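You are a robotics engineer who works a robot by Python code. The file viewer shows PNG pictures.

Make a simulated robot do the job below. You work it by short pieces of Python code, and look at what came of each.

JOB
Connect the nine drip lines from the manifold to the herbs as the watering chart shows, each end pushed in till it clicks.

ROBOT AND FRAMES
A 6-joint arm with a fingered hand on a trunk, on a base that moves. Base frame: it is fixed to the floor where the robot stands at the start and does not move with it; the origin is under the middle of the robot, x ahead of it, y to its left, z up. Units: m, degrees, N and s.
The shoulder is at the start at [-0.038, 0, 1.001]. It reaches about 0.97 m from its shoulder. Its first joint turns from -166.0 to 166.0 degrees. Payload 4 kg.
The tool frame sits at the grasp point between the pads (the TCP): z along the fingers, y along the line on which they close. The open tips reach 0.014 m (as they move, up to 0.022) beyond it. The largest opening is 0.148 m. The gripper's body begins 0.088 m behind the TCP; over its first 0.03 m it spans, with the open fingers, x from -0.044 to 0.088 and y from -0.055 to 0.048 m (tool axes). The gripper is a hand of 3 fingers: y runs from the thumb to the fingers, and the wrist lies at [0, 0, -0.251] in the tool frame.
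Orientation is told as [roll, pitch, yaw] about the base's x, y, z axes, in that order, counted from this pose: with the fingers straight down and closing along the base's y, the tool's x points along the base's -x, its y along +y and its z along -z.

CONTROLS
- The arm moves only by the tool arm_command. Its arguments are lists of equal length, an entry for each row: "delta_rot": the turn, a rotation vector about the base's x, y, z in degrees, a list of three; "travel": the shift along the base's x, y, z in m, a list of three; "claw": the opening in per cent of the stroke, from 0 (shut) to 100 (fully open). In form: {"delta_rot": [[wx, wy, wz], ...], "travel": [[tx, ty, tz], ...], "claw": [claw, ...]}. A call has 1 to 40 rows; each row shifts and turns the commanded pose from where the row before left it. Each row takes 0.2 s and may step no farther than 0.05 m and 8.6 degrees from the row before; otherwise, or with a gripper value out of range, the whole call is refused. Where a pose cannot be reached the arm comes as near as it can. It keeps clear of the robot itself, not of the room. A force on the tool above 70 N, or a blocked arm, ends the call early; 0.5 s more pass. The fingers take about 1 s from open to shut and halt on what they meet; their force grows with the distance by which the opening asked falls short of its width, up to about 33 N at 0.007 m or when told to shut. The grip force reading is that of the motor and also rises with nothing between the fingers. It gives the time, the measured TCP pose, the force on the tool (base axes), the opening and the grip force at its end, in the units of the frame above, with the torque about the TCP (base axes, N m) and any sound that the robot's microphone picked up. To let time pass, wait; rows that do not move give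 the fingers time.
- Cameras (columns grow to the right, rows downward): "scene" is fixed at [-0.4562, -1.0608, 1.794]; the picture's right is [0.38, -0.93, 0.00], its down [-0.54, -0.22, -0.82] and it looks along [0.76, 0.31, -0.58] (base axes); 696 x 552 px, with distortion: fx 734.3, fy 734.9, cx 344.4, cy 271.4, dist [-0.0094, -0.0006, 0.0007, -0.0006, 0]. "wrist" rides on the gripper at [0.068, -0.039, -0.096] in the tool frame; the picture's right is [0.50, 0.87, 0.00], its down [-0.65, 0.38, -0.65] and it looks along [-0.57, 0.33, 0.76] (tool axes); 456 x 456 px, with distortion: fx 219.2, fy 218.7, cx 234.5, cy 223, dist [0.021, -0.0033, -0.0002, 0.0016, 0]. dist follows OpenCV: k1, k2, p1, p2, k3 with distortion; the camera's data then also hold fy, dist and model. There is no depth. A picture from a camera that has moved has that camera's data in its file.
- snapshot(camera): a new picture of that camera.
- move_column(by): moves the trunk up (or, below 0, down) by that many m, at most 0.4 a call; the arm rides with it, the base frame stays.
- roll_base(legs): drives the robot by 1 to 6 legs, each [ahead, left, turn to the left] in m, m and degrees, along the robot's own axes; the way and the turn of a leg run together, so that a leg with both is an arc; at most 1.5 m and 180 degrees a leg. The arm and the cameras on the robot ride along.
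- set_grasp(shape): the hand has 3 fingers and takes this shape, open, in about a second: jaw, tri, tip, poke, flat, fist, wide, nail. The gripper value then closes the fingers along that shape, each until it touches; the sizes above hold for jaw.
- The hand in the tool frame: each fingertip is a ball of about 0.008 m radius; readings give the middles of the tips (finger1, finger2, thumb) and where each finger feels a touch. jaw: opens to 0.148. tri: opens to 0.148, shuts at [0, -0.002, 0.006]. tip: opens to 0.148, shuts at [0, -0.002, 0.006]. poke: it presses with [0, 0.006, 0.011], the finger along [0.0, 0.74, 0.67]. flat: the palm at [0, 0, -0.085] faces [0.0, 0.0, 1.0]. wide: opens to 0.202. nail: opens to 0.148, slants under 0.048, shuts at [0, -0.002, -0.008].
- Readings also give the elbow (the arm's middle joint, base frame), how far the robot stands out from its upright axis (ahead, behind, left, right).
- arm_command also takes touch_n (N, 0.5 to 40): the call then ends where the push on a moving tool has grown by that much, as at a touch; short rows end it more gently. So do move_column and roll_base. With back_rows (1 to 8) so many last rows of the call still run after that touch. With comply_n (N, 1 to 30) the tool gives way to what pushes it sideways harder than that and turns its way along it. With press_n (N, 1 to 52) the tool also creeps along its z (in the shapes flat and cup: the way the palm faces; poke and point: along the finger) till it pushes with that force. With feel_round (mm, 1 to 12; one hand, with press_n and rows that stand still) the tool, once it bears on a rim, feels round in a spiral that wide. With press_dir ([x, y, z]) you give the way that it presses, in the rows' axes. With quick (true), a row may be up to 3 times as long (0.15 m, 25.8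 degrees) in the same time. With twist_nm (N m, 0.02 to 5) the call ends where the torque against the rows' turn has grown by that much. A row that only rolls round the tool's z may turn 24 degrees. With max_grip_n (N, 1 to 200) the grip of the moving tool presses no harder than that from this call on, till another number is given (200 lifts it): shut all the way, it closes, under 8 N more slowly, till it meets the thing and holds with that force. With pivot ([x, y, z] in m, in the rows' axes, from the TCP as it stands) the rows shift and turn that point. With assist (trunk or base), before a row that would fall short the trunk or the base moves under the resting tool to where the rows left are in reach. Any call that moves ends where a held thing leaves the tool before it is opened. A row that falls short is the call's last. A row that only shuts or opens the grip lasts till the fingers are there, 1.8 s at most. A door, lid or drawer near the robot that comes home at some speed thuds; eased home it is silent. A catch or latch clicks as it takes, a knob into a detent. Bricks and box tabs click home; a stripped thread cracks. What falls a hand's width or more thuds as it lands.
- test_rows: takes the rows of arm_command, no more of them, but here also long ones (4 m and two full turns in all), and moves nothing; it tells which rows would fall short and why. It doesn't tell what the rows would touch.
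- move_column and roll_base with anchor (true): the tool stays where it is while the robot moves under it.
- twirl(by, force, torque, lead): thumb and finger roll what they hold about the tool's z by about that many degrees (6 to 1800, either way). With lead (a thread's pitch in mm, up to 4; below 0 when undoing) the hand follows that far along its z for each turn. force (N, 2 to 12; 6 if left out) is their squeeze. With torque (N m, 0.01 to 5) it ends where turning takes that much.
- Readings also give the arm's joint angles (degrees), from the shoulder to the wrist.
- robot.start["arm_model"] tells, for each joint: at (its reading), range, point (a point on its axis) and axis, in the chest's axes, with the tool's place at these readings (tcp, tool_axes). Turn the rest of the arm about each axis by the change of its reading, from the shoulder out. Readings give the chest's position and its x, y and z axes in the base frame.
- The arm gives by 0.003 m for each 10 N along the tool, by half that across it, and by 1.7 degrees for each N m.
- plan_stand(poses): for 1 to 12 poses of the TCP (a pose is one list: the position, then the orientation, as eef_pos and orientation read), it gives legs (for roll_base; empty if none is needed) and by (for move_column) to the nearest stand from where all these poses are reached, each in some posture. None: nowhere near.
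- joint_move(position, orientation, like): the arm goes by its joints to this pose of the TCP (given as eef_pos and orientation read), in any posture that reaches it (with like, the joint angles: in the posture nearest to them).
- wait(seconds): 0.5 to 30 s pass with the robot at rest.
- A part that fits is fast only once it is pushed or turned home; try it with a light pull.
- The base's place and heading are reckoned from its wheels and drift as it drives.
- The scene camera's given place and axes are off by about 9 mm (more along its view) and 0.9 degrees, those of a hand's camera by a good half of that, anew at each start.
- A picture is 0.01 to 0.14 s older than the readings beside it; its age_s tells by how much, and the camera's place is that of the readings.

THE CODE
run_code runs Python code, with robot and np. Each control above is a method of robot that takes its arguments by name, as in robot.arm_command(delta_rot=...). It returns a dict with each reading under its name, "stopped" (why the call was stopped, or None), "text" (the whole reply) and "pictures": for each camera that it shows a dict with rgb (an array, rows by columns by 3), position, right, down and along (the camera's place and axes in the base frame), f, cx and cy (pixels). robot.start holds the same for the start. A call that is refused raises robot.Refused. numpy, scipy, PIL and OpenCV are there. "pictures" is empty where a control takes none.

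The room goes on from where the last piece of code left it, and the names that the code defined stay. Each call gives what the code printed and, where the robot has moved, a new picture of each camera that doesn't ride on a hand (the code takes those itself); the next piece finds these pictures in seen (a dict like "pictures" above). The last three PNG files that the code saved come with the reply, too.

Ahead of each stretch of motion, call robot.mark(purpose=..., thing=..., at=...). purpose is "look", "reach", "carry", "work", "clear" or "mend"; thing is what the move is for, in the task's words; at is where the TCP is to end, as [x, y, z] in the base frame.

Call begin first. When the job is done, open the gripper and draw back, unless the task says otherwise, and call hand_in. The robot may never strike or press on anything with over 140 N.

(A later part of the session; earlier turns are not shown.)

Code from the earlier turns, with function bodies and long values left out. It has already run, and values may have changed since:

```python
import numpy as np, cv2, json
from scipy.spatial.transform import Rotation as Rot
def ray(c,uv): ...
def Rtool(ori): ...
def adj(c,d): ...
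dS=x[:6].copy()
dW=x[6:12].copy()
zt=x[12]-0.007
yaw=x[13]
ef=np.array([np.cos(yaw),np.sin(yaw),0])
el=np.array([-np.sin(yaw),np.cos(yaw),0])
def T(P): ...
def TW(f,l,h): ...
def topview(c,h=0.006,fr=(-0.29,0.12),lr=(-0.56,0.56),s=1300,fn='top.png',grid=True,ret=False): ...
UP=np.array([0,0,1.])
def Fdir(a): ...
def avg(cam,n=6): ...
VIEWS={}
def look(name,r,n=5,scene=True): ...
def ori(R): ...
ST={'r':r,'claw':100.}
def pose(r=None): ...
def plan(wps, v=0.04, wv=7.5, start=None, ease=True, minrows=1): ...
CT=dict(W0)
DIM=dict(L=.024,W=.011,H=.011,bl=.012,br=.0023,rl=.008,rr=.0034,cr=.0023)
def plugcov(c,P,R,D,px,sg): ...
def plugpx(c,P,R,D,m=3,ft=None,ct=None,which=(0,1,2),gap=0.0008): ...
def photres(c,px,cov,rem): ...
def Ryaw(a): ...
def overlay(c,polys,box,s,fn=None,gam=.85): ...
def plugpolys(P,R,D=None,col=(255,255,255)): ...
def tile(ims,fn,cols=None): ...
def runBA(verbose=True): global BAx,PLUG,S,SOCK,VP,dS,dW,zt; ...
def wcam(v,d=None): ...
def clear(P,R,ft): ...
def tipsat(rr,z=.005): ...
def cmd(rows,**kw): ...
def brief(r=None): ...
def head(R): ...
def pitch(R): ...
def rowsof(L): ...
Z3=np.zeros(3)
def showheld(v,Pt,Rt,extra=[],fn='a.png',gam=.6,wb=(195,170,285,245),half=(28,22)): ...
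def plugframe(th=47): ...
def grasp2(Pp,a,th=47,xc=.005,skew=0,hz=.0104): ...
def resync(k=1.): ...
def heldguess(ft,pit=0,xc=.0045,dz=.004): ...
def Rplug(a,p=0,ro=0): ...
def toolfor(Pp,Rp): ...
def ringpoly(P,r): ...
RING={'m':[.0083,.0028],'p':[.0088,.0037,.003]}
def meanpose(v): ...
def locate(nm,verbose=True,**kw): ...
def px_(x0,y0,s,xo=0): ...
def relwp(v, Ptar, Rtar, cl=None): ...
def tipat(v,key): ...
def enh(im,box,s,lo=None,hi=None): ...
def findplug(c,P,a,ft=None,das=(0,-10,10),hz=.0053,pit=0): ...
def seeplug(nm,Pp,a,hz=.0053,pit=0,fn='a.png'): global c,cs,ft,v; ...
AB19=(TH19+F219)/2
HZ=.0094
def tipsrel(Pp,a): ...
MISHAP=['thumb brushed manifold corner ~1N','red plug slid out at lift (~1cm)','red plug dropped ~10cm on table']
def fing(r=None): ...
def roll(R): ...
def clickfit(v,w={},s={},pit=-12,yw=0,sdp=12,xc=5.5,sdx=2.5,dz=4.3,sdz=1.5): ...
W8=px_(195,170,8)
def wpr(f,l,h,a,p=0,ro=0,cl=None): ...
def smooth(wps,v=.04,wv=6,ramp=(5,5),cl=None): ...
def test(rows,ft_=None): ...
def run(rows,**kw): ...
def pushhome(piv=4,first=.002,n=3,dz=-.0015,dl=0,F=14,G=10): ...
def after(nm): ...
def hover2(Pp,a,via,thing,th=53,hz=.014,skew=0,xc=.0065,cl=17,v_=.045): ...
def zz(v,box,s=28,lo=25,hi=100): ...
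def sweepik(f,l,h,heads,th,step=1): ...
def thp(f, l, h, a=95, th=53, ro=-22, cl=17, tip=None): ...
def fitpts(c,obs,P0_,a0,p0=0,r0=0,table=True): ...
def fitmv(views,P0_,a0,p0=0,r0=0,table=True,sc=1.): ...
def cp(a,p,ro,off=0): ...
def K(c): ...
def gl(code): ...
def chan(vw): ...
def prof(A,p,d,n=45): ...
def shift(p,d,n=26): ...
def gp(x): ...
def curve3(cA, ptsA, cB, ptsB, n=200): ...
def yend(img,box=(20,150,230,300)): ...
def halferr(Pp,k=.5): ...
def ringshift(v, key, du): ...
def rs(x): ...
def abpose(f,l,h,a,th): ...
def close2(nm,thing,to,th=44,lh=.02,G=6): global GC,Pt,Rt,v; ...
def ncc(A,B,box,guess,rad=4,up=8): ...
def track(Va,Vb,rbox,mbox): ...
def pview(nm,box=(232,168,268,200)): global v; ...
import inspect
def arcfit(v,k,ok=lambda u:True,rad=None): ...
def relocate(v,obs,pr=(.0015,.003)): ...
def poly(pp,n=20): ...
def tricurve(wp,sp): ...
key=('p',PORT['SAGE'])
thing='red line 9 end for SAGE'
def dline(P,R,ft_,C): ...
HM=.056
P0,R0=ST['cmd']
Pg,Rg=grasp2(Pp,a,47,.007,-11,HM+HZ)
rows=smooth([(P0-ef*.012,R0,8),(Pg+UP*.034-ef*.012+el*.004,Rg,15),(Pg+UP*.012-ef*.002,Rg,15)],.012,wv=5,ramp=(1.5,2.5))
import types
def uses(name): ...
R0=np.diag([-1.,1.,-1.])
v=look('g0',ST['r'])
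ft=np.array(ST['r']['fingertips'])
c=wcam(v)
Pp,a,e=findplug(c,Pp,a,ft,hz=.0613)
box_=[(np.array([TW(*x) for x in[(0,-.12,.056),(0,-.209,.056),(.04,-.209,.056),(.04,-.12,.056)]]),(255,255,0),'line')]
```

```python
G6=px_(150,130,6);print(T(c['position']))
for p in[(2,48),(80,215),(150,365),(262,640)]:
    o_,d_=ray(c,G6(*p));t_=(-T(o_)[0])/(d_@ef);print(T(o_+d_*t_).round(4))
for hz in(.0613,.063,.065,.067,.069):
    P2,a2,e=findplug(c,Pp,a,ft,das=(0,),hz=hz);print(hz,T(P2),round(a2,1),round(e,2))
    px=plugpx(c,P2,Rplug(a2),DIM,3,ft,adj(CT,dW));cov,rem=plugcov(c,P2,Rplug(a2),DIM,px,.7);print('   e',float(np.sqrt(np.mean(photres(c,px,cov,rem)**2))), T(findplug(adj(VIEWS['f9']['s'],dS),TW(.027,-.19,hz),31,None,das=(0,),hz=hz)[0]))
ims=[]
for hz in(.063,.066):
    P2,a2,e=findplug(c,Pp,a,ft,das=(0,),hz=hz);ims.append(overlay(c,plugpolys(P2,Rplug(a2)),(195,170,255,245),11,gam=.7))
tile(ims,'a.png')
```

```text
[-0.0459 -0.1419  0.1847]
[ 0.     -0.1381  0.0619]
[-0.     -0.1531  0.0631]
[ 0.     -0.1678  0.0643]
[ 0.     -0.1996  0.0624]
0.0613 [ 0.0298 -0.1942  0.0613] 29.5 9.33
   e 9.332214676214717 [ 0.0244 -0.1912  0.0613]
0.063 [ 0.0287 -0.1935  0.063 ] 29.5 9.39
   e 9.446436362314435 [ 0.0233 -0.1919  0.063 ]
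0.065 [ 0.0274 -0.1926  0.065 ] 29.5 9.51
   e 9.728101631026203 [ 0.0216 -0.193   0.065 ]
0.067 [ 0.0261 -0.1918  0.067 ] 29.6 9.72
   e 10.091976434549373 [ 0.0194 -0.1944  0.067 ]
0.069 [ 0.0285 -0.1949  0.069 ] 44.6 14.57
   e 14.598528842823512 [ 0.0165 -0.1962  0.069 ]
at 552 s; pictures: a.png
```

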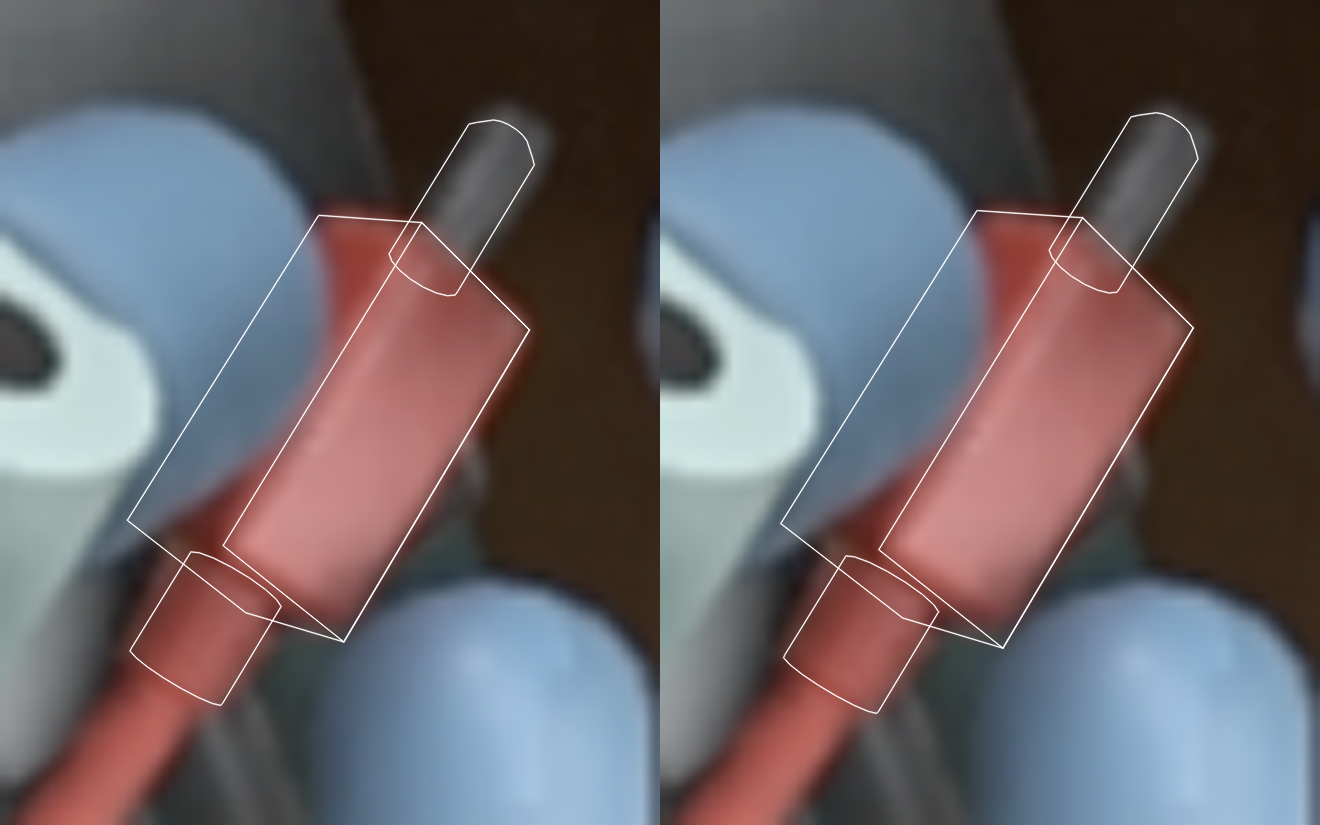

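```python
Pp=TW(.0283,-.1932,.063);a=29.5
resync();GC=2
Pg,Rg=grasp2(Pp,a,47,.0065,-8,.0575+.009);w=relwp(v,Pg,Rg);print((np.c_[ef,el,UP].T@(w[0]-ST['cmd'][0])*1e3).round(1),clear(Pg,Rg,tipsat(.018)))
rows=plan([(w[0]+UP*.009-ef*.001,w[1],None),(w[0]+UP*.003-ef*.0005,w[1],None)],.005,3,start=ST['cmd'],ease=False)
for d_ in(.0015,.001): rows['travel'].append([0,0,-d_]);rows['delta_rot'].append([0,0,0]);rows['claw'].append(13)
r=cmd(rows,max_grip_n=12,touch_n=6);brief();fing()
v=look('g1',ST['r'],n=3);ft=np.array(ST['r']['fingertips']);locate('g1');tipsrel(Pp,a)
tile([overlay(wcam(v),plugpolys(Pp,Rplug(a)),(180,150,300,270),6,gam=.7),enh(v['s']['rgb'],(390,305,460,375),10,lo=0,hi=230)],'a.png')
```

```text
[  5.6  -2.7 -11.8] {'man': (np.float64(1.8), 'f22'), 'hose': (np.float64(19.9), 'f22'), 'planter': (np.float64(2.7), 'f12'), 'pbase': (np.float64(20.7), 'f12'), 'plants': (np.float64(19.7), 'f10')}
t 553.9 T [ 0.0255 -0.1958  0.0767] err mm [ 0.2 -0.3 -0.8] F(f,l,z) [-0.4 -0.   2. ] open 0.0196 grip 0.0 stop None
   fingertips: [[0.0152, 0.0094, 0.0062], [-0.0157, 0.009, 0.0064], [0.0001, -0.0174, 0.0065]] | touch: [-, -, [-0.0051, -0.0188, 0.0149]] | joint angles: [29.9, 51.1, 0.0, 95.1, -82.7, -38.0, 102.6]
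   r [17.9 18.1 17.4] z [6.2 6.4 6.5] AB 30.8 heights [85.5 65.5 66.2]
['p7 dl-0.1 dh-0.7 r[9.1 3.8 3. ] e3', 'm8 dl-0.5 dh1.6 r[8.3 3. ] e3']
located by 2 rings: shift [-0.7  0.3  1.2] sd [0.2 0.1 0.3] rot [0.01 0.02 0.02] res 0.1
tips rel plug [[12.5, -3.7, 23.6], [-7.6, -15.8, 3.5], [-2.9, 14.6, 4.3]]
at 554 s; pictures: scene, a.png
```

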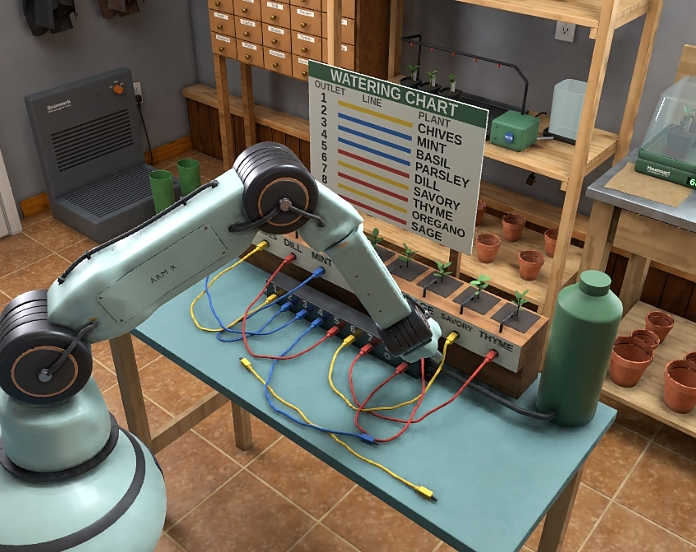

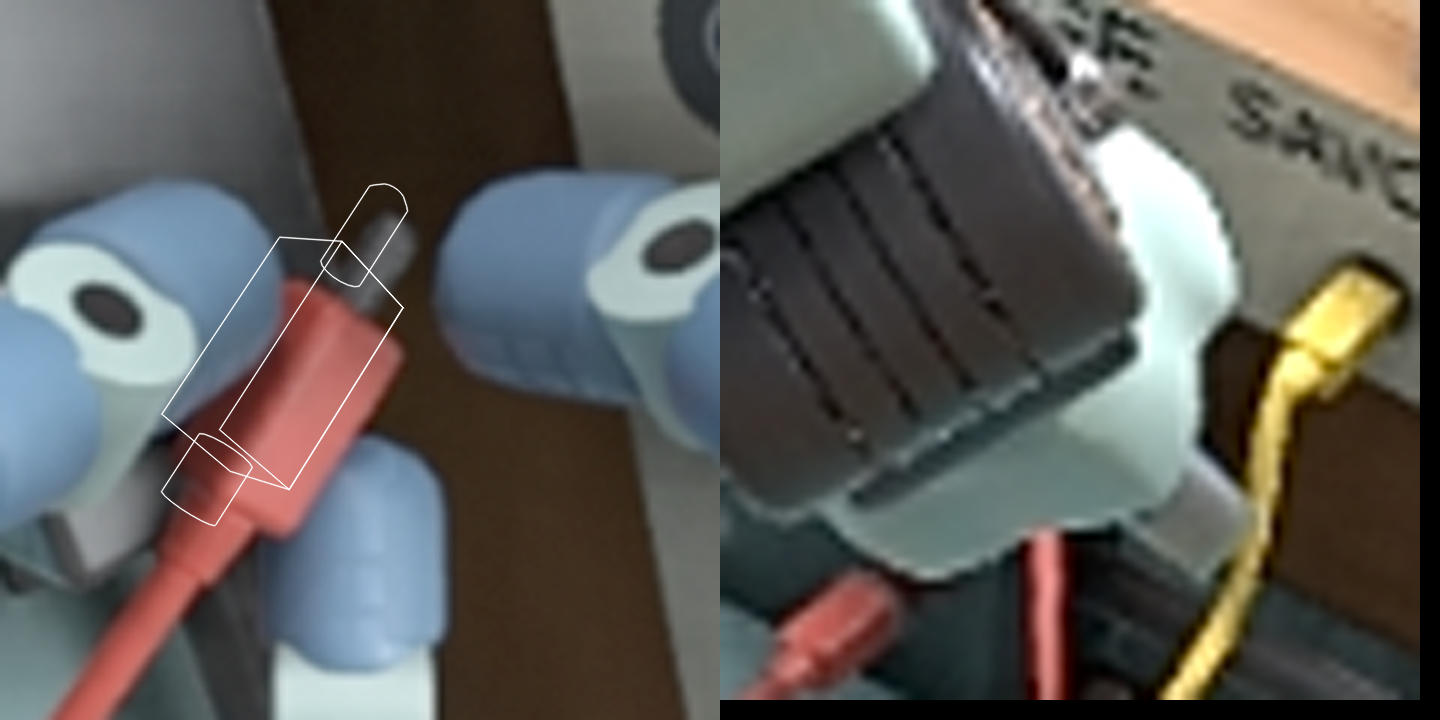

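```python
c=wcam(v);ims=[]
for hz in(.063,.066):
    P2,a2,e=findplug(c,Pp-Fdir(a)*.005-Fdir(a+90)*.002,a,ft,das=(0,),hz=hz);print(T(P2),a2,e);tipsrel(P2,a2);ims.append(overlay(c,plugpolys(P2,Rplug(a2))+box_,(190,175,260,255),10,gam=.7))
tile(ims,'a.png')
```

```text
[ 0.0262 -0.1985  0.063 ] 31.349291227498473 9.653644372639127
tips rel plug [[17.0, -0.7, 23.6], [-3.5, -12.1, 3.5], [2.2, 18.1, 4.3]]
[ 0.0242 -0.1971  0.066 ] 31.239707166243335 9.703052799633243
tips rel plug [[17.9, -2.9, 20.6], [-2.6, -14.3, 0.5], [3.1, 15.9, 1.3]]
at 554 s; pictures: a.png
```

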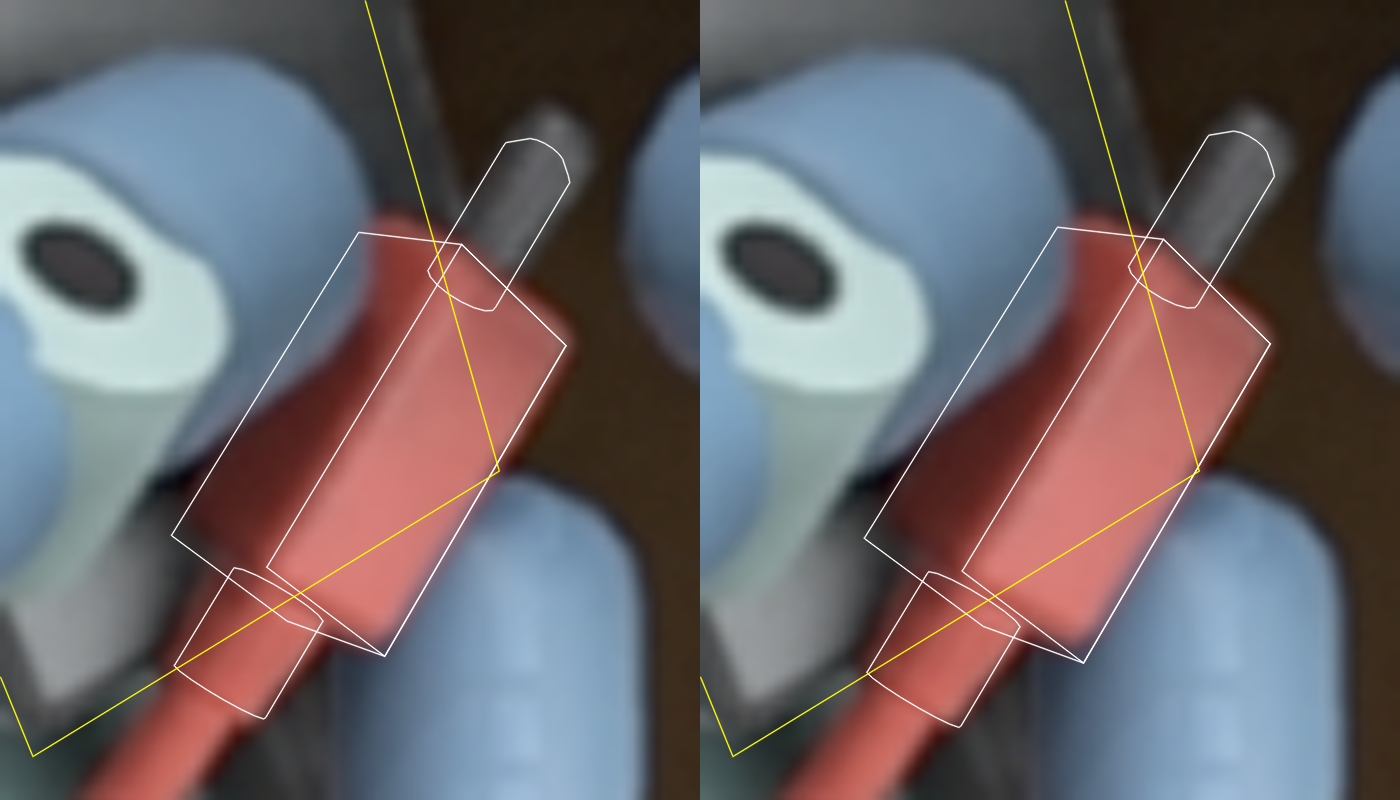

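```python
Pp=TW(.0254,-.198,.064);a=31.3
d_=-Fdir(a)*.0058-Fdir(a+90)*.0012
r=cmd(rowsof([(d_*.3+UP*.001,13),(d_*.4,13),(d_*.3-UP*.001,13),(-UP*.0005,13)]),touch_n=6);brief();fing()
v=look('g2',ST['r'],n=3,scene=False);ft=np.array(ST['r']['fingertips']);locate('g2');c=wcam(v)
Pp,a,e=findplug(c,Pp,a,ft,das=(0,),hz=.064);print(T(Pp),a,e);tipsrel(Pp,a)
overlay(c,plugpolys(Pp,Rplug(a))+box_,(180,150,300,270),7,'a.png',gam=.7);
```

```text
t 555.2 T [ 0.0236 -0.1991  0.076 ] err mm [ 2.8 -0.3 -1. ] F(f,l,z) [0.  1.6 1.8] open 0.0203 grip 0.0 stop None
   fingertips: [[0.016, 0.0084, 0.0069], [-0.0146, 0.0091, 0.0062], [0.0007, -0.0168, 0.0043]] | touch: [-, -, [-0.0044, -0.0191, 0.0144]] | joint angles: [30.4, 51.1, 0.0, 95.2, -82.9, -38.4, 102.3]
   r [18.1 17.2 16.8] z [6.9 6.2 4.3] AB 30.1 heights [84.5 65.7 67.6]
['p7 dl1.0 dh0.4 r[9.1 3.8 3. ] e3', 'm8 dl0.3 dh3.4 r[8.1 3. ] e3']
located by 2 rings: shift [-1.2 -0.7  0.4] sd [0.3 0.1 0.2] rot [ 0.03  0.   -0.  ] res 0.1
[ 0.0236 -0.1995  0.064 ] 33.07239764911929 11.330644484111563
tips rel plug [[15.8, -2.2, 21.2], [-5.3, -13.8, 2.3], [-0.4, 15.8, 4.3]]
at 555 s; pictures: scene, a.png
```

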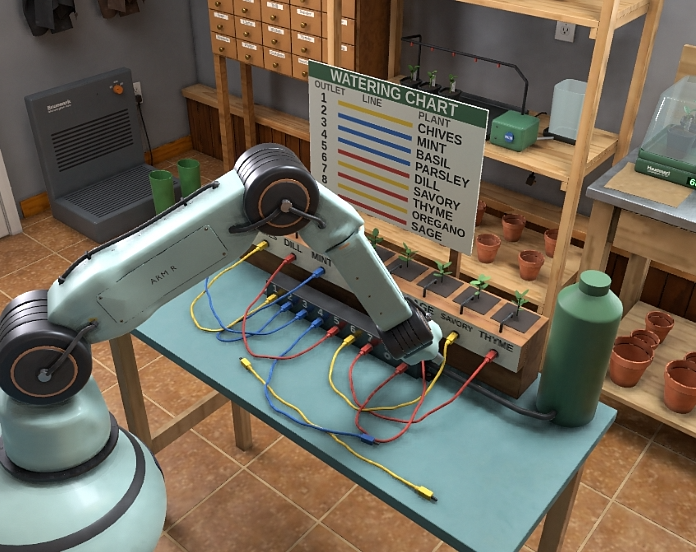

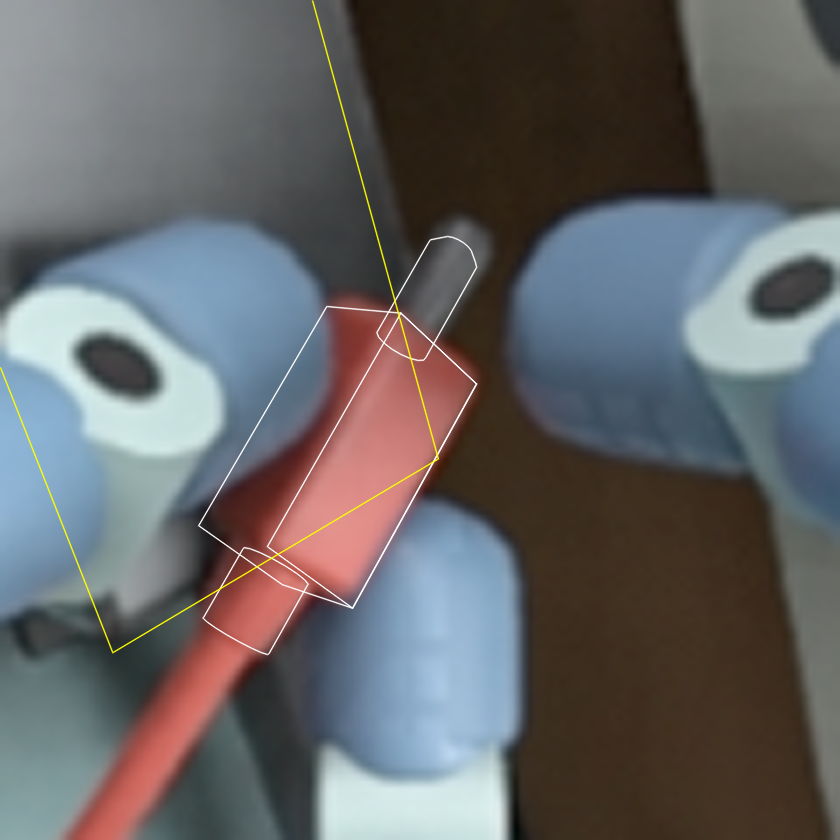

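```python
r=cmd(rowsof([(-Fdir(a)*.0012+UP*.0007,13),(-UP*.0012,13)]));brief()
resync0=pose(ST['r'])[0];Pc,Rc_=ST['cmd'];e_=resync0-Pc;e_[2]=0;ST['cmd']=(Pc,Rc_)
r=cmd(rowsof([(-UP*.0009,GC),(-UP*.0008,GC),(-UP*.0006,GC),(Z3,GC),(Z3,GC)]),max_grip_n=5);brief();fing()
robot.mark(purpose='carry',thing=thing,at=list(SOCK[key]-ef*.03+UP*.01))
r=cmd(rowsof([(UP*.002,GC),(UP*.003,GC),(UP*.005+el*.002-ef*.001,GC),(UP*.005+el*.004-ef*.003,GC)]));brief();fing()
Pt,Rt=heldguess(r['fingertips'],0,.007,.0045);v=look('g3',ST['r'],n=3);ft=np.array(r['fingertips']);showheld(v,Pt,Rt)
```

```text
t 556.2 T [ 0.0229 -0.2006  0.0763] err mm [ 2.8 -1.2 -0.2] F(f,l,z) [-0.2  2.   3.7] open 0.0185 grip 0.0 stop None
   fingertips: [[0.016, 0.0084, 0.0069], [-0.0146, 0.0091, 0.0062], [0.0001, -0.0167, 0.0063]] | touch: [-, -, [-0.0054, -0.0179, 0.0144]] | joint angles: [30.6, 51.2, 0.0, 95.2, -83.1, -38.5, 102.4]
t 557.8 T [ 0.0224 -0.2005  0.0748] err mm [ 2.4 -1.   0.6] F(f,l,z) [-0.6  0.5  1.6] open 0.0096 grip 5.1 stop None
   fingertips: [[0.0075, 0.0048, 0.0037], [-0.0097, 0.0078, 0.0051], [0.0002, -0.0116, 0.0057]] | touch: [[0.0035, 0.0062, 0.0116], [-0.0075, 0.0033, 0.0065], [-0.0026, -0.0074, 0.0077]] | joint angles: [30.6, 51.3, 0.0, 95.2, -82.8, -38.6, 102.1]
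   r [ 8.9 12.4 11.6] z [3.7 5.1 5.7] AB 21.8 heights [78.8 67.8 67. ]
t 559.0 T [ 0.0187 -0.1932  0.0881] err mm [ 3.   0.2 -1.1] F(f,l,z) [ 0.1  0.3 -0.4] open 0.0085 grip 4.2 stop None
   fingertips: [[0.0075, 0.0048, 0.0037], [-0.0106, 0.0065, 0.006], [0.0002, -0.0116, 0.0057]] | touch: [[0.0035, 0.0062, 0.0124], [-0.0091, 0.0041, 0.0072], [-0.0026, -0.0076, 0.0062]] | joint angles: [30.2, 49.2, 0.0, 97.0, -82.9, -38.4, 102.6]
   r [ 8.9 12.4 11.6] z [3.7 6.  5.7] AB 21.1 heights [92.1 79.5 80.3]
held at [ 0.0244 -0.1917  0.0751] head 21.7 pitch 0.3 roll -0.1
at 559 s; pictures: scene, a.png
```

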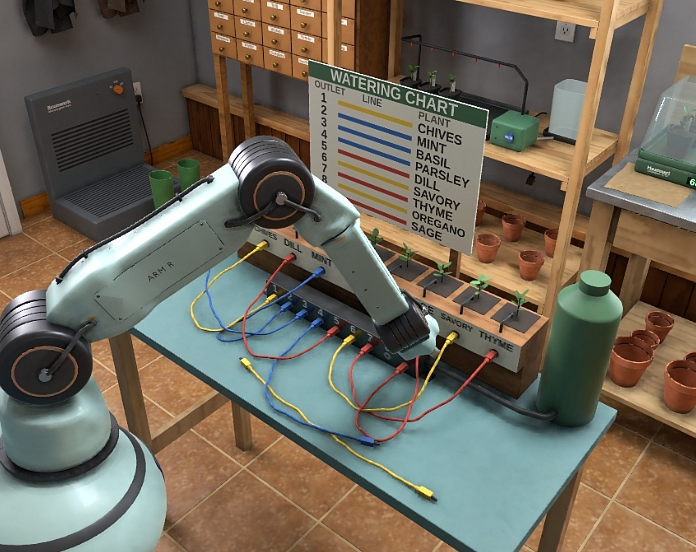

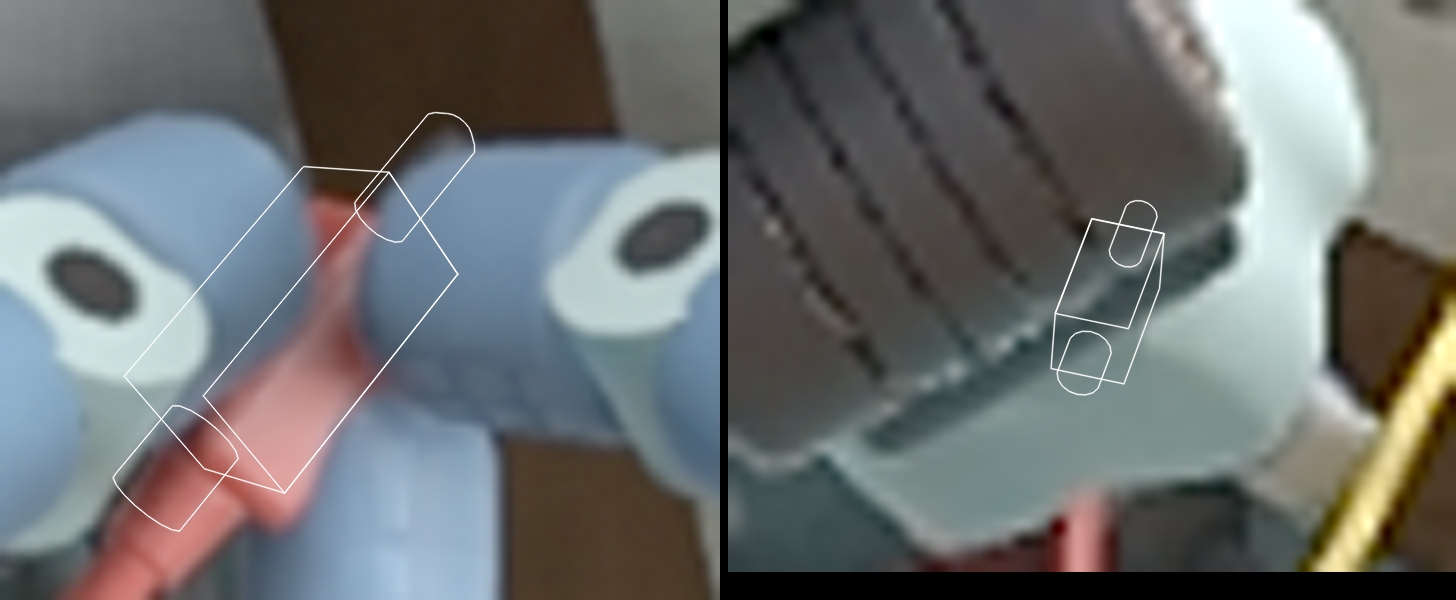

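```python
v['w']=avg('wrist',6);locate('g3')
Pt,Rt=clickfit(v,w=dict(tip=W8(450,148),rel=W8(130,563),rrt=W8(283,532),rlt=W8(203,440),flt=W8(372,208)),pit=0,yw=6,xc=9,dz=4,sdz=1.5)[:2]
P,R=meanpose(v);print(T(P+R@Pt),head(R@Rt),pitch(R@Rt),((ft-Pt)@Rt*1e3).round(1).tolist())
tile([enh(v['w']['rgb'],(200,178,262,250),11,lo=0,hi=220),overlay(wcam(v),plugpolys(P+R@Pt,R@Rt),(200,178,262,250),11,gam=.7)],'a.png')
```

```text
['p7 dl0.9 dh-0.2 r[9.2 3.8 2.9] e2', 'm8 dl0.7 dh1.3 r[8.2 3.1] e3']
located by 2 rings: shift [-0.5 -0.8  0.5] sd [0.3 0.2 0.3] rot [-0.01  0.01  0.01] res 0.1
xc,lat,dz,yaw,pitch,roll [10.1 -0.5  2.5  6.7  6.3 -0.8] res [ 0.4  0.6 -1.   0.1  0.5 -0.1 -0.7  0.9  2.2 -1.9 -0.4 -0.8 -1.2  1.3  0.6  0.2]
[ 0.0213 -0.1938  0.0778] 28.410115566700423 6.538066949820468 [[8.0, -0.9, 13.6], [-2.9, -9.9, 2.0], [-0.3, 11.0, 2.9]]
at 559 s; pictures: a.png
```

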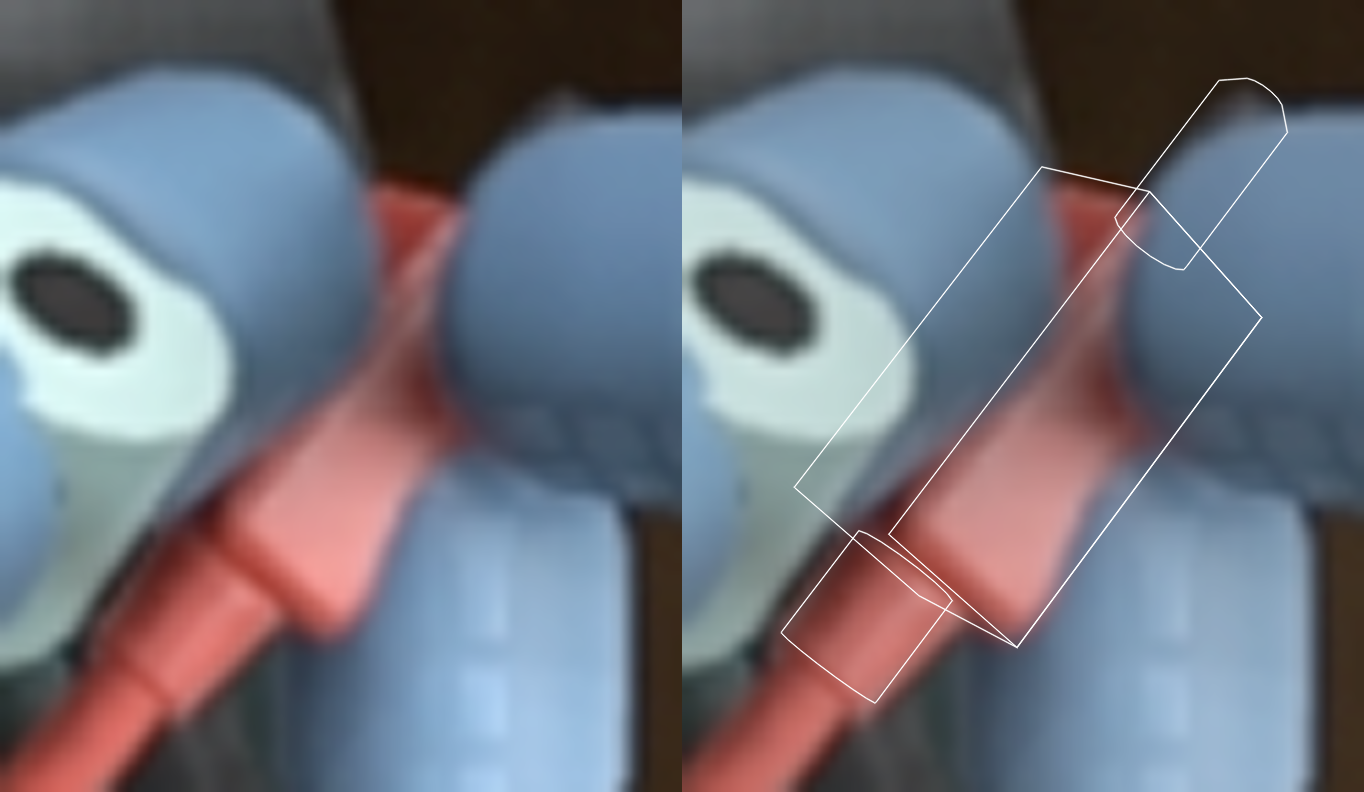

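```python
resync();S_=T(SOCK[key])
rows=smooth([wpr(.014,-.18,.094,12,5),wpr(.013,S_[1]+.005,S_[2],-14,3)],.012,wv=6,ramp=(2,3),cl=GC)
if test(rows):
    run(rows,max_grip_n=6.5);v=look('g4',ST['r'],n=4);ft=np.array(ST['r']['fingertips']);locate('g4');tipat(v,key);showheld(v,Pt,Rt,half=(20,18),wb=(200,165,280,250))
```

```text
rows 9 min [ 13.  38.   0.  99. -80. -37.  58.] max [ 30.  48.   0. 112.   9. -19. 102.] step 15.9 {'man': (17.3, 'f22', 1), 'planter': (16.7, 'f11', 1)}
every row is in reach
t 561.3 T [ 0.011  -0.1629  0.1173] err mm [-0.4  0.7 -0.8] F(f,l,z) [ 0.6  0.1 -0.8] open 0.0066 grip 4.5 stop None
   fingertips: [[0.0066, 0.0041, 0.0038], [-0.0085, 0.0079, 0.0061], [0.0001, -0.0113, 0.0058]] | touch: [[0.003, 0.0035, 0.0117], [-0.0082, 0.0045, 0.0078], [-0.002, -0.0053, 0.0064]] | joint angles: [13.7, 38.2, 0.0, 111.8, 8.0, -18.9, 59.8]
   r [ 7.8 11.6 11.3] z [3.8 6.1 5.8] AB 21.0 heights [119.9 110.2 109.6]
['p6 dl0.7 dh-1.2 r[9.1 3.9 2.8] e4', 'p7 dl0.4 dh-1.2 r[9.2 3.5 3.6] e2']
located by 2 rings: shift [ 0.1 -0.7  0.9] sd [0.2 0.1 0.3] rot [-0.01 -0.01  0.01] res 0.1
tip from socket (f,l,h) mm [-17.2  -0.2   1.1]
held at [ 0.0124 -0.1642  0.1074] head -14.2 pitch 2.8 roll 0.4
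at 561 s; pictures: scene, a.png
```

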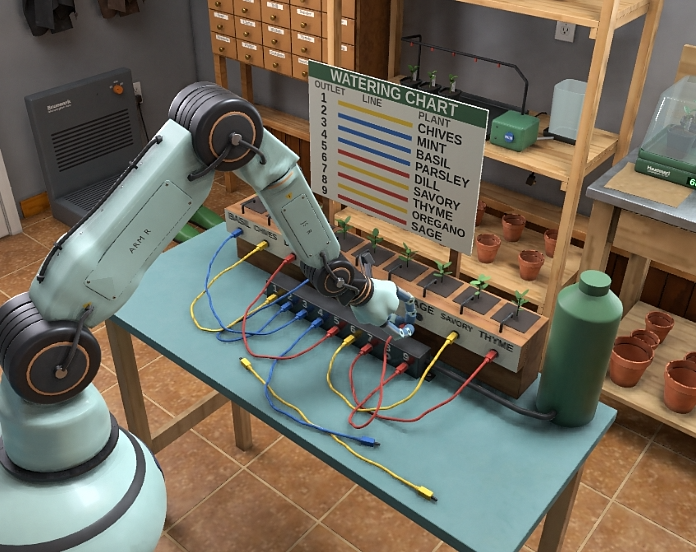

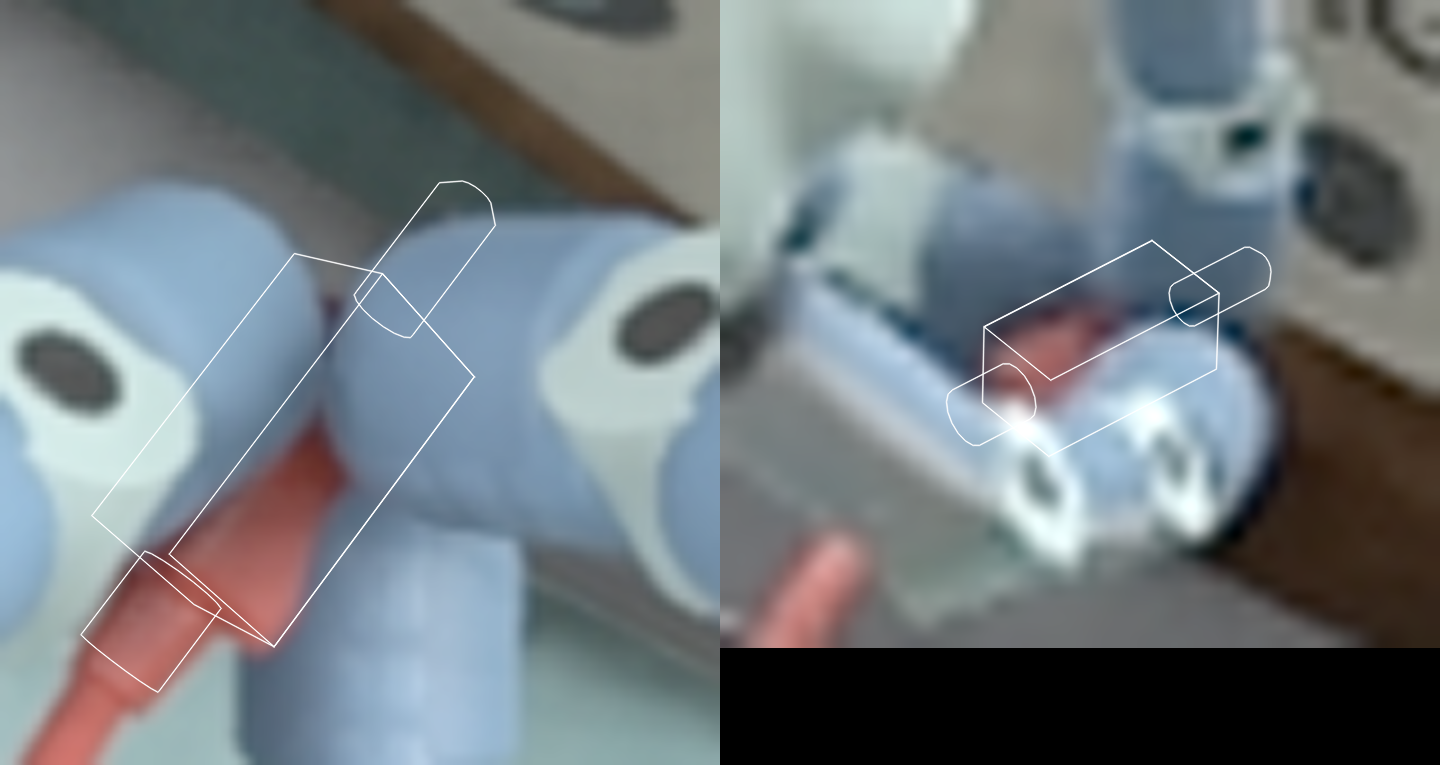

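```python
MISHAP.append('regrip from the manifold top was poor; red plug laid on the table again; knuckle brushed the SAVORY line')
resync()
rows=smooth([wpr(-.05,-.185,.11,-22,2),wpr(-.085,-.30,.105,-38,0),wpr(-.085,-.41,.05,-46,-2),wpr(-.078,-.45,.014,-48,-3),wpr(-.077,-.452,.009,-48,-3)],.028,cl=GC,ramp=(3,5))
if test(rows):
    robot.mark(purpose='mend',thing=thing,at=list(toolfor(TW(-.077,-.452,.006),Rplug(-48,-3))[0]));run(rows,max_grip_n=6.5)
    v=look('g5',ST['r'],n=3);ft=np.array(ST['r']['fingertips']);showheld(v,Pt,Rt,half=(28,22),wb=(190,165,290,255));topview(adj(v['s'],dS),fn='top.png')
```

```text
rows 17 min [ 14.  34.   0.  90.  10. -24.  28.] max [ 36.  57.   0. 122.  50. -11.  59.] step 5.0 {'table': (2.7, 'th2', 17)}
every row is in reach
t 564.9 T [-0.0757 -0.4516  0.0205] err mm [ 0.9 -0.7  0.8] F(f,l,z) [0.9 1.3 0. ] open 0.008 grip 3.1 stop None
   fingertips: [[0.0066, 0.0041, 0.0038], [-0.0097, 0.0071, 0.0061], [0.0001, -0.0124, 0.0058]] | touch: [-, [-0.0083, 0.0041, 0.0061], [-0.003, -0.0068, 0.0057]] | joint angles: [36.4, 56.6, 0.0, 89.7, 50.2, -10.7, 27.4]
   r [ 7.8 12.  12.4] z [3.8 6.1 5.8] AB 21.8 heights [22.3 12.6 12.3]
held at [-0.0764 -0.4531  0.0095] head -47.9 pitch -2.9 roll -0.3
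at 565 s; pictures: scene, a.png, top.png
```

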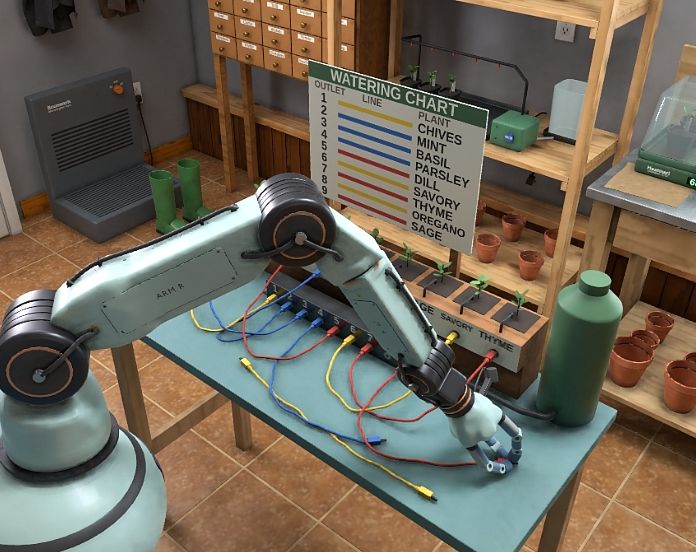

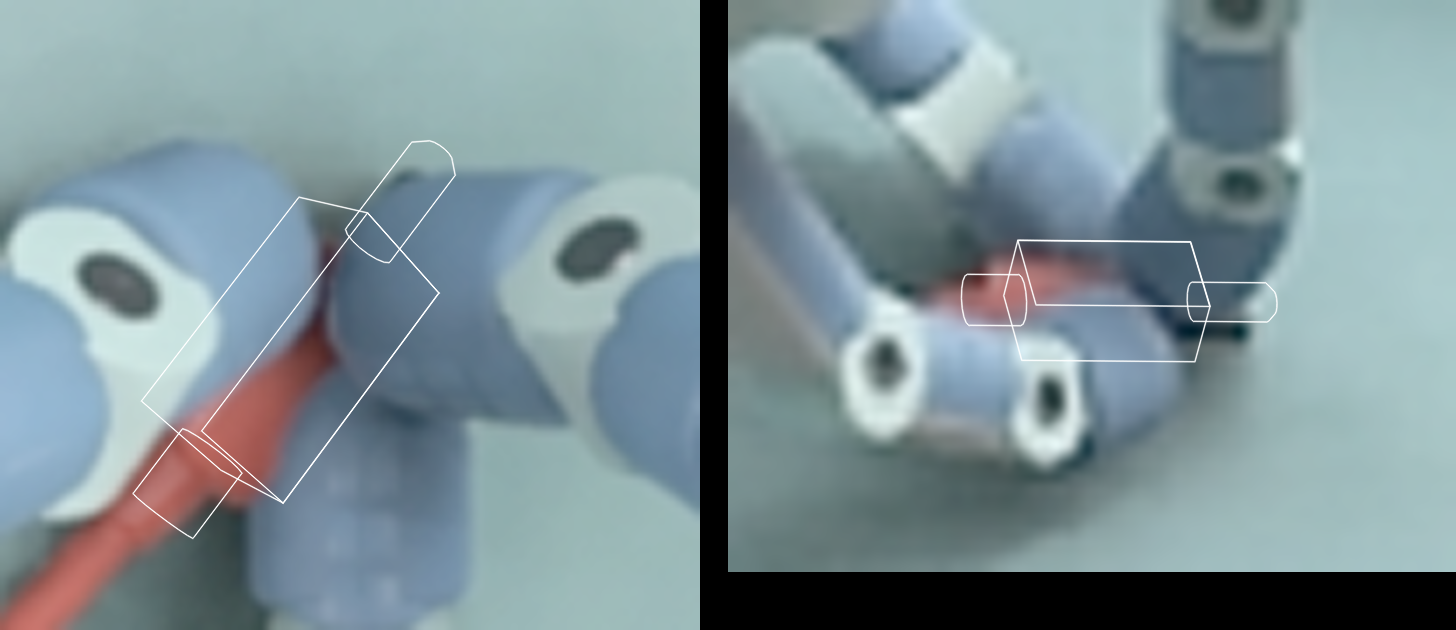

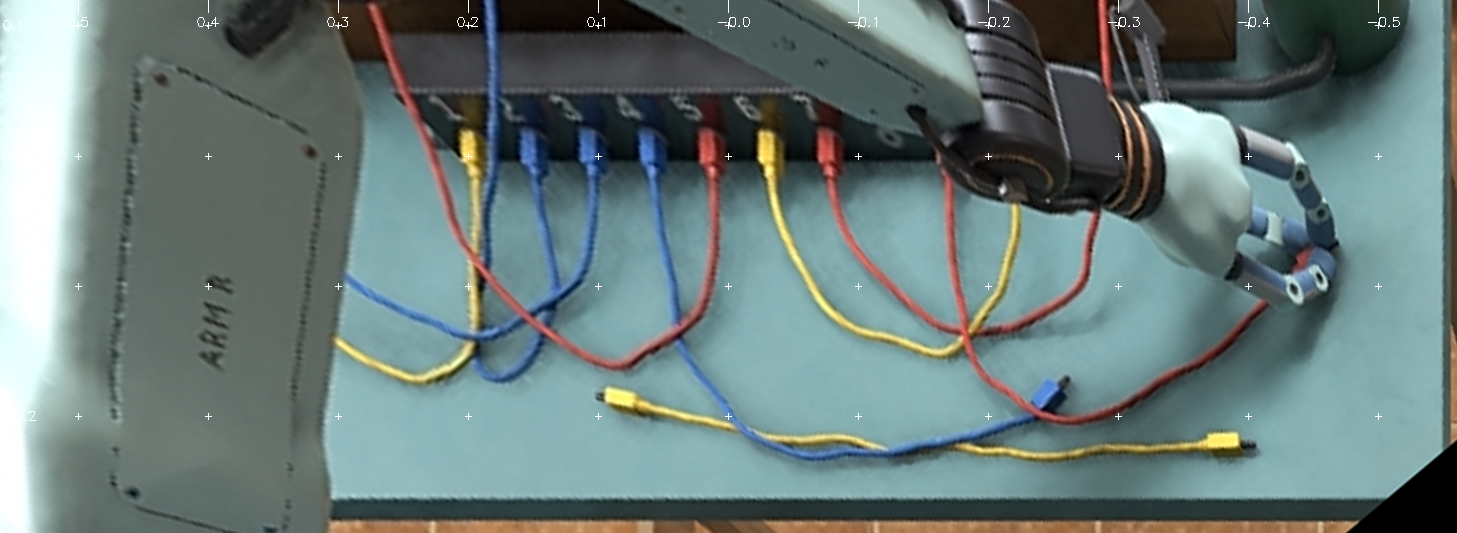

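```python
r=cmd(rowsof([(-UP*.0008,GC),(Z3,9),(UP*.001,15),(UP*.002-Fdir(-48)*.003,15),(UP*.001-Fdir(-48)*.002,15)]));brief();fing()
Pp,a=seeplug('g6',TW(-.08,-.45,.0053),-50);tipsrel(Pp,a)
```

```text
t 566.8 T [-0.0815 -0.447   0.024 ] err mm [-1.2  0.9  1.1] F(f,l,z) [-0.3 -0.3  0.6] open 0.0236 grip 0.0 stop None
   fingertips: [[0.0159, 0.0099, 0.0063], [-0.016, 0.0097, 0.0058], [-0.0004, -0.0216, 0.0058]] | touch: [-, -, [-0.0049, -0.0235, 0.0158]] | joint angles: [36.3, 55.7, 0.0, 91.3, 47.2, -11.2, 30.4]
   r [18.7 18.7 21.6] z [6.3 5.8 5.8] AB 35.0 heights [30.5 13.8 12.7]
plug [-0.0803 -0.451   0.0053] head -48.7 e 11.0 shift [-0.3 -1.   0. ]
tips rel plug [[15.1, -0.6, 24.3], [-8.6, -13.8, 7.6], [-6.5, 21.1, 6.6]]
at 567 s; pictures: scene, a.png
```

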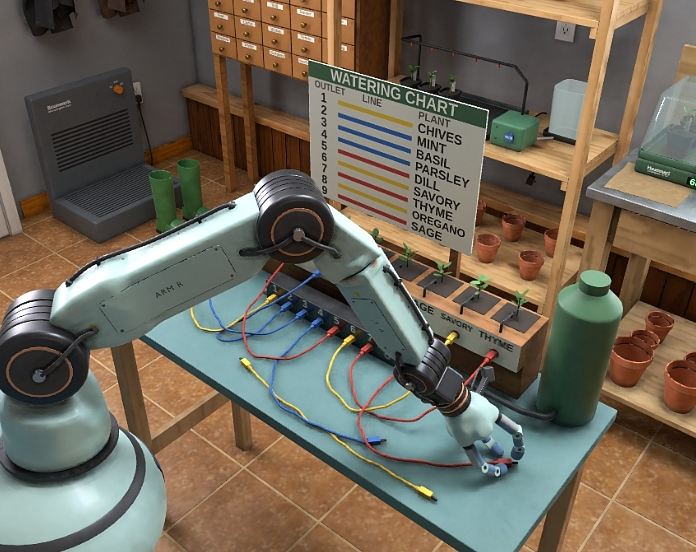

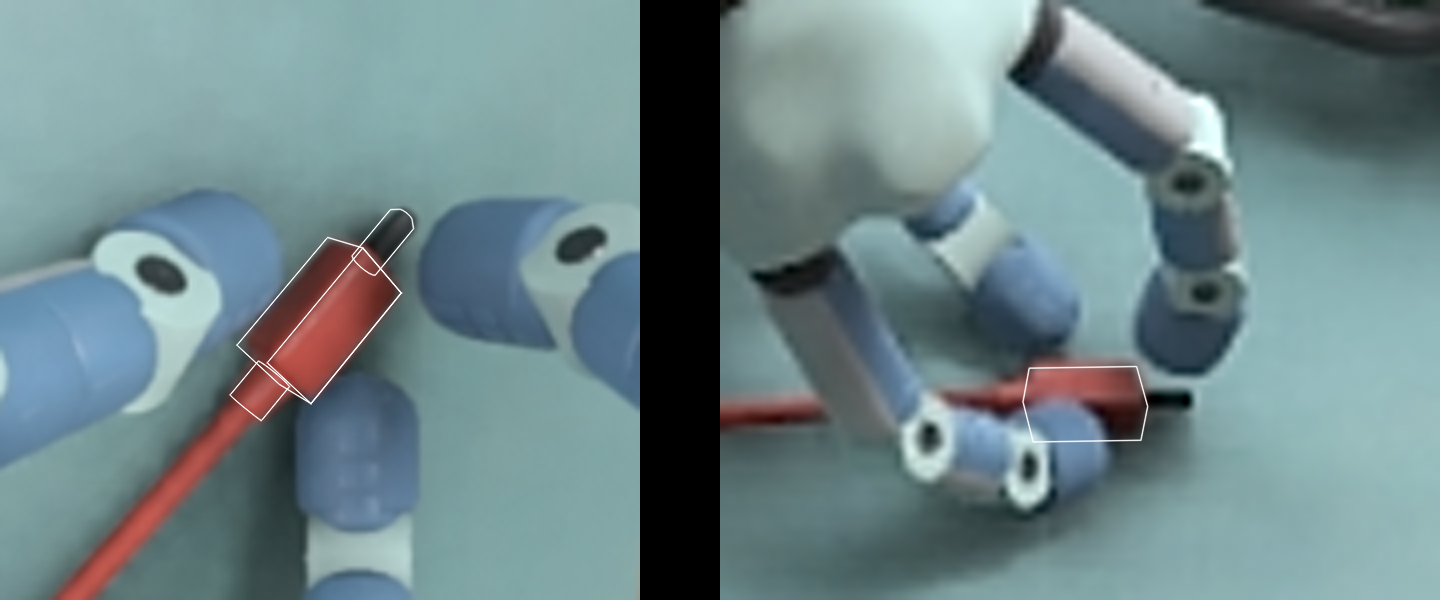

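```python
def grasp3(Pp,a,th=44,xc=.0065,roll=5,hz=.009):
    R=Rot.from_rotvec(Fdir(a)*roll,degrees=True).as_matrix()@Ryaw(yaw+np.radians(a))@plugframe(th).T;Q=np.array(Pp)+Fdir(a)*(xc-.0006-DIM['L']/2);Q[2]=zt+hz
    return Q-R@AB19,R
def touches():
    r=ST['r'];print('   ',[l for l in r['text'].split('\n') if l.startswith('touch')])
resync();GC=2
Pg,Rg=grasp3(halferr(Pp),a,45,.0062,5,.0085);w=relwp(v,Pg,Rg);print((np.c_[ef,el,UP].T@(w[0]-ST['cmd'][0])*1e3).round(1),np.degrees(Rot.from_matrix(w[1]@ST['cmd'][1].T).as_rotvec()).round(1))
rows=plan([(w[0]+UP*.004,w[1],None)],.004,3,start=ST['cmd'],ease=False)
for d_ in(.002,.002,0): rows['travel'].append([0,0,-d_]);rows['delta_rot'].append([0,0,0]);rows['claw'].append(12.9)
r=cmd(rows,max_grip_n=12);brief();fing()
v=look('g7',ST['r'],n=2,scene=False);tipsrel(Pp,a);overlay(wcam(v),plugpolys(Pp,Rplug(a)),(170,150,300,270),6,'a.png');
```

```text
[-2.8 -2.2 -4.3] [-4.7 -7.8  5.5]
t 568.7 T [-0.0829 -0.4492  0.021 ] err mm [ 0.8 -0.1  2.2] F(f,l,z) [-1.  -0.4  3.4] open 0.0188 grip 0.0 stop None
   fingertips: [[0.016, 0.0089, 0.0062], [-0.013, 0.0095, 0.0039], [-0.0001, -0.0184, 0.0062]] | touch: [-, [-0.02, 0.0074, 0.0098], -] | joint angles: [39.5, 56.8, 0.0, 96.6, -0.5, -22.9, 73.9]
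   r [18.3 16.1 18.4] z [6.2 3.9 6.2] AB 30.8 heights [29.6 12.1 11.8]
tips rel plug [[14.5, -1.4, 23.1], [-4.7, -14.6, 5.7], [-4.9, 16.2, 5.3]]
at 569 s; pictures: scene, a.png
```

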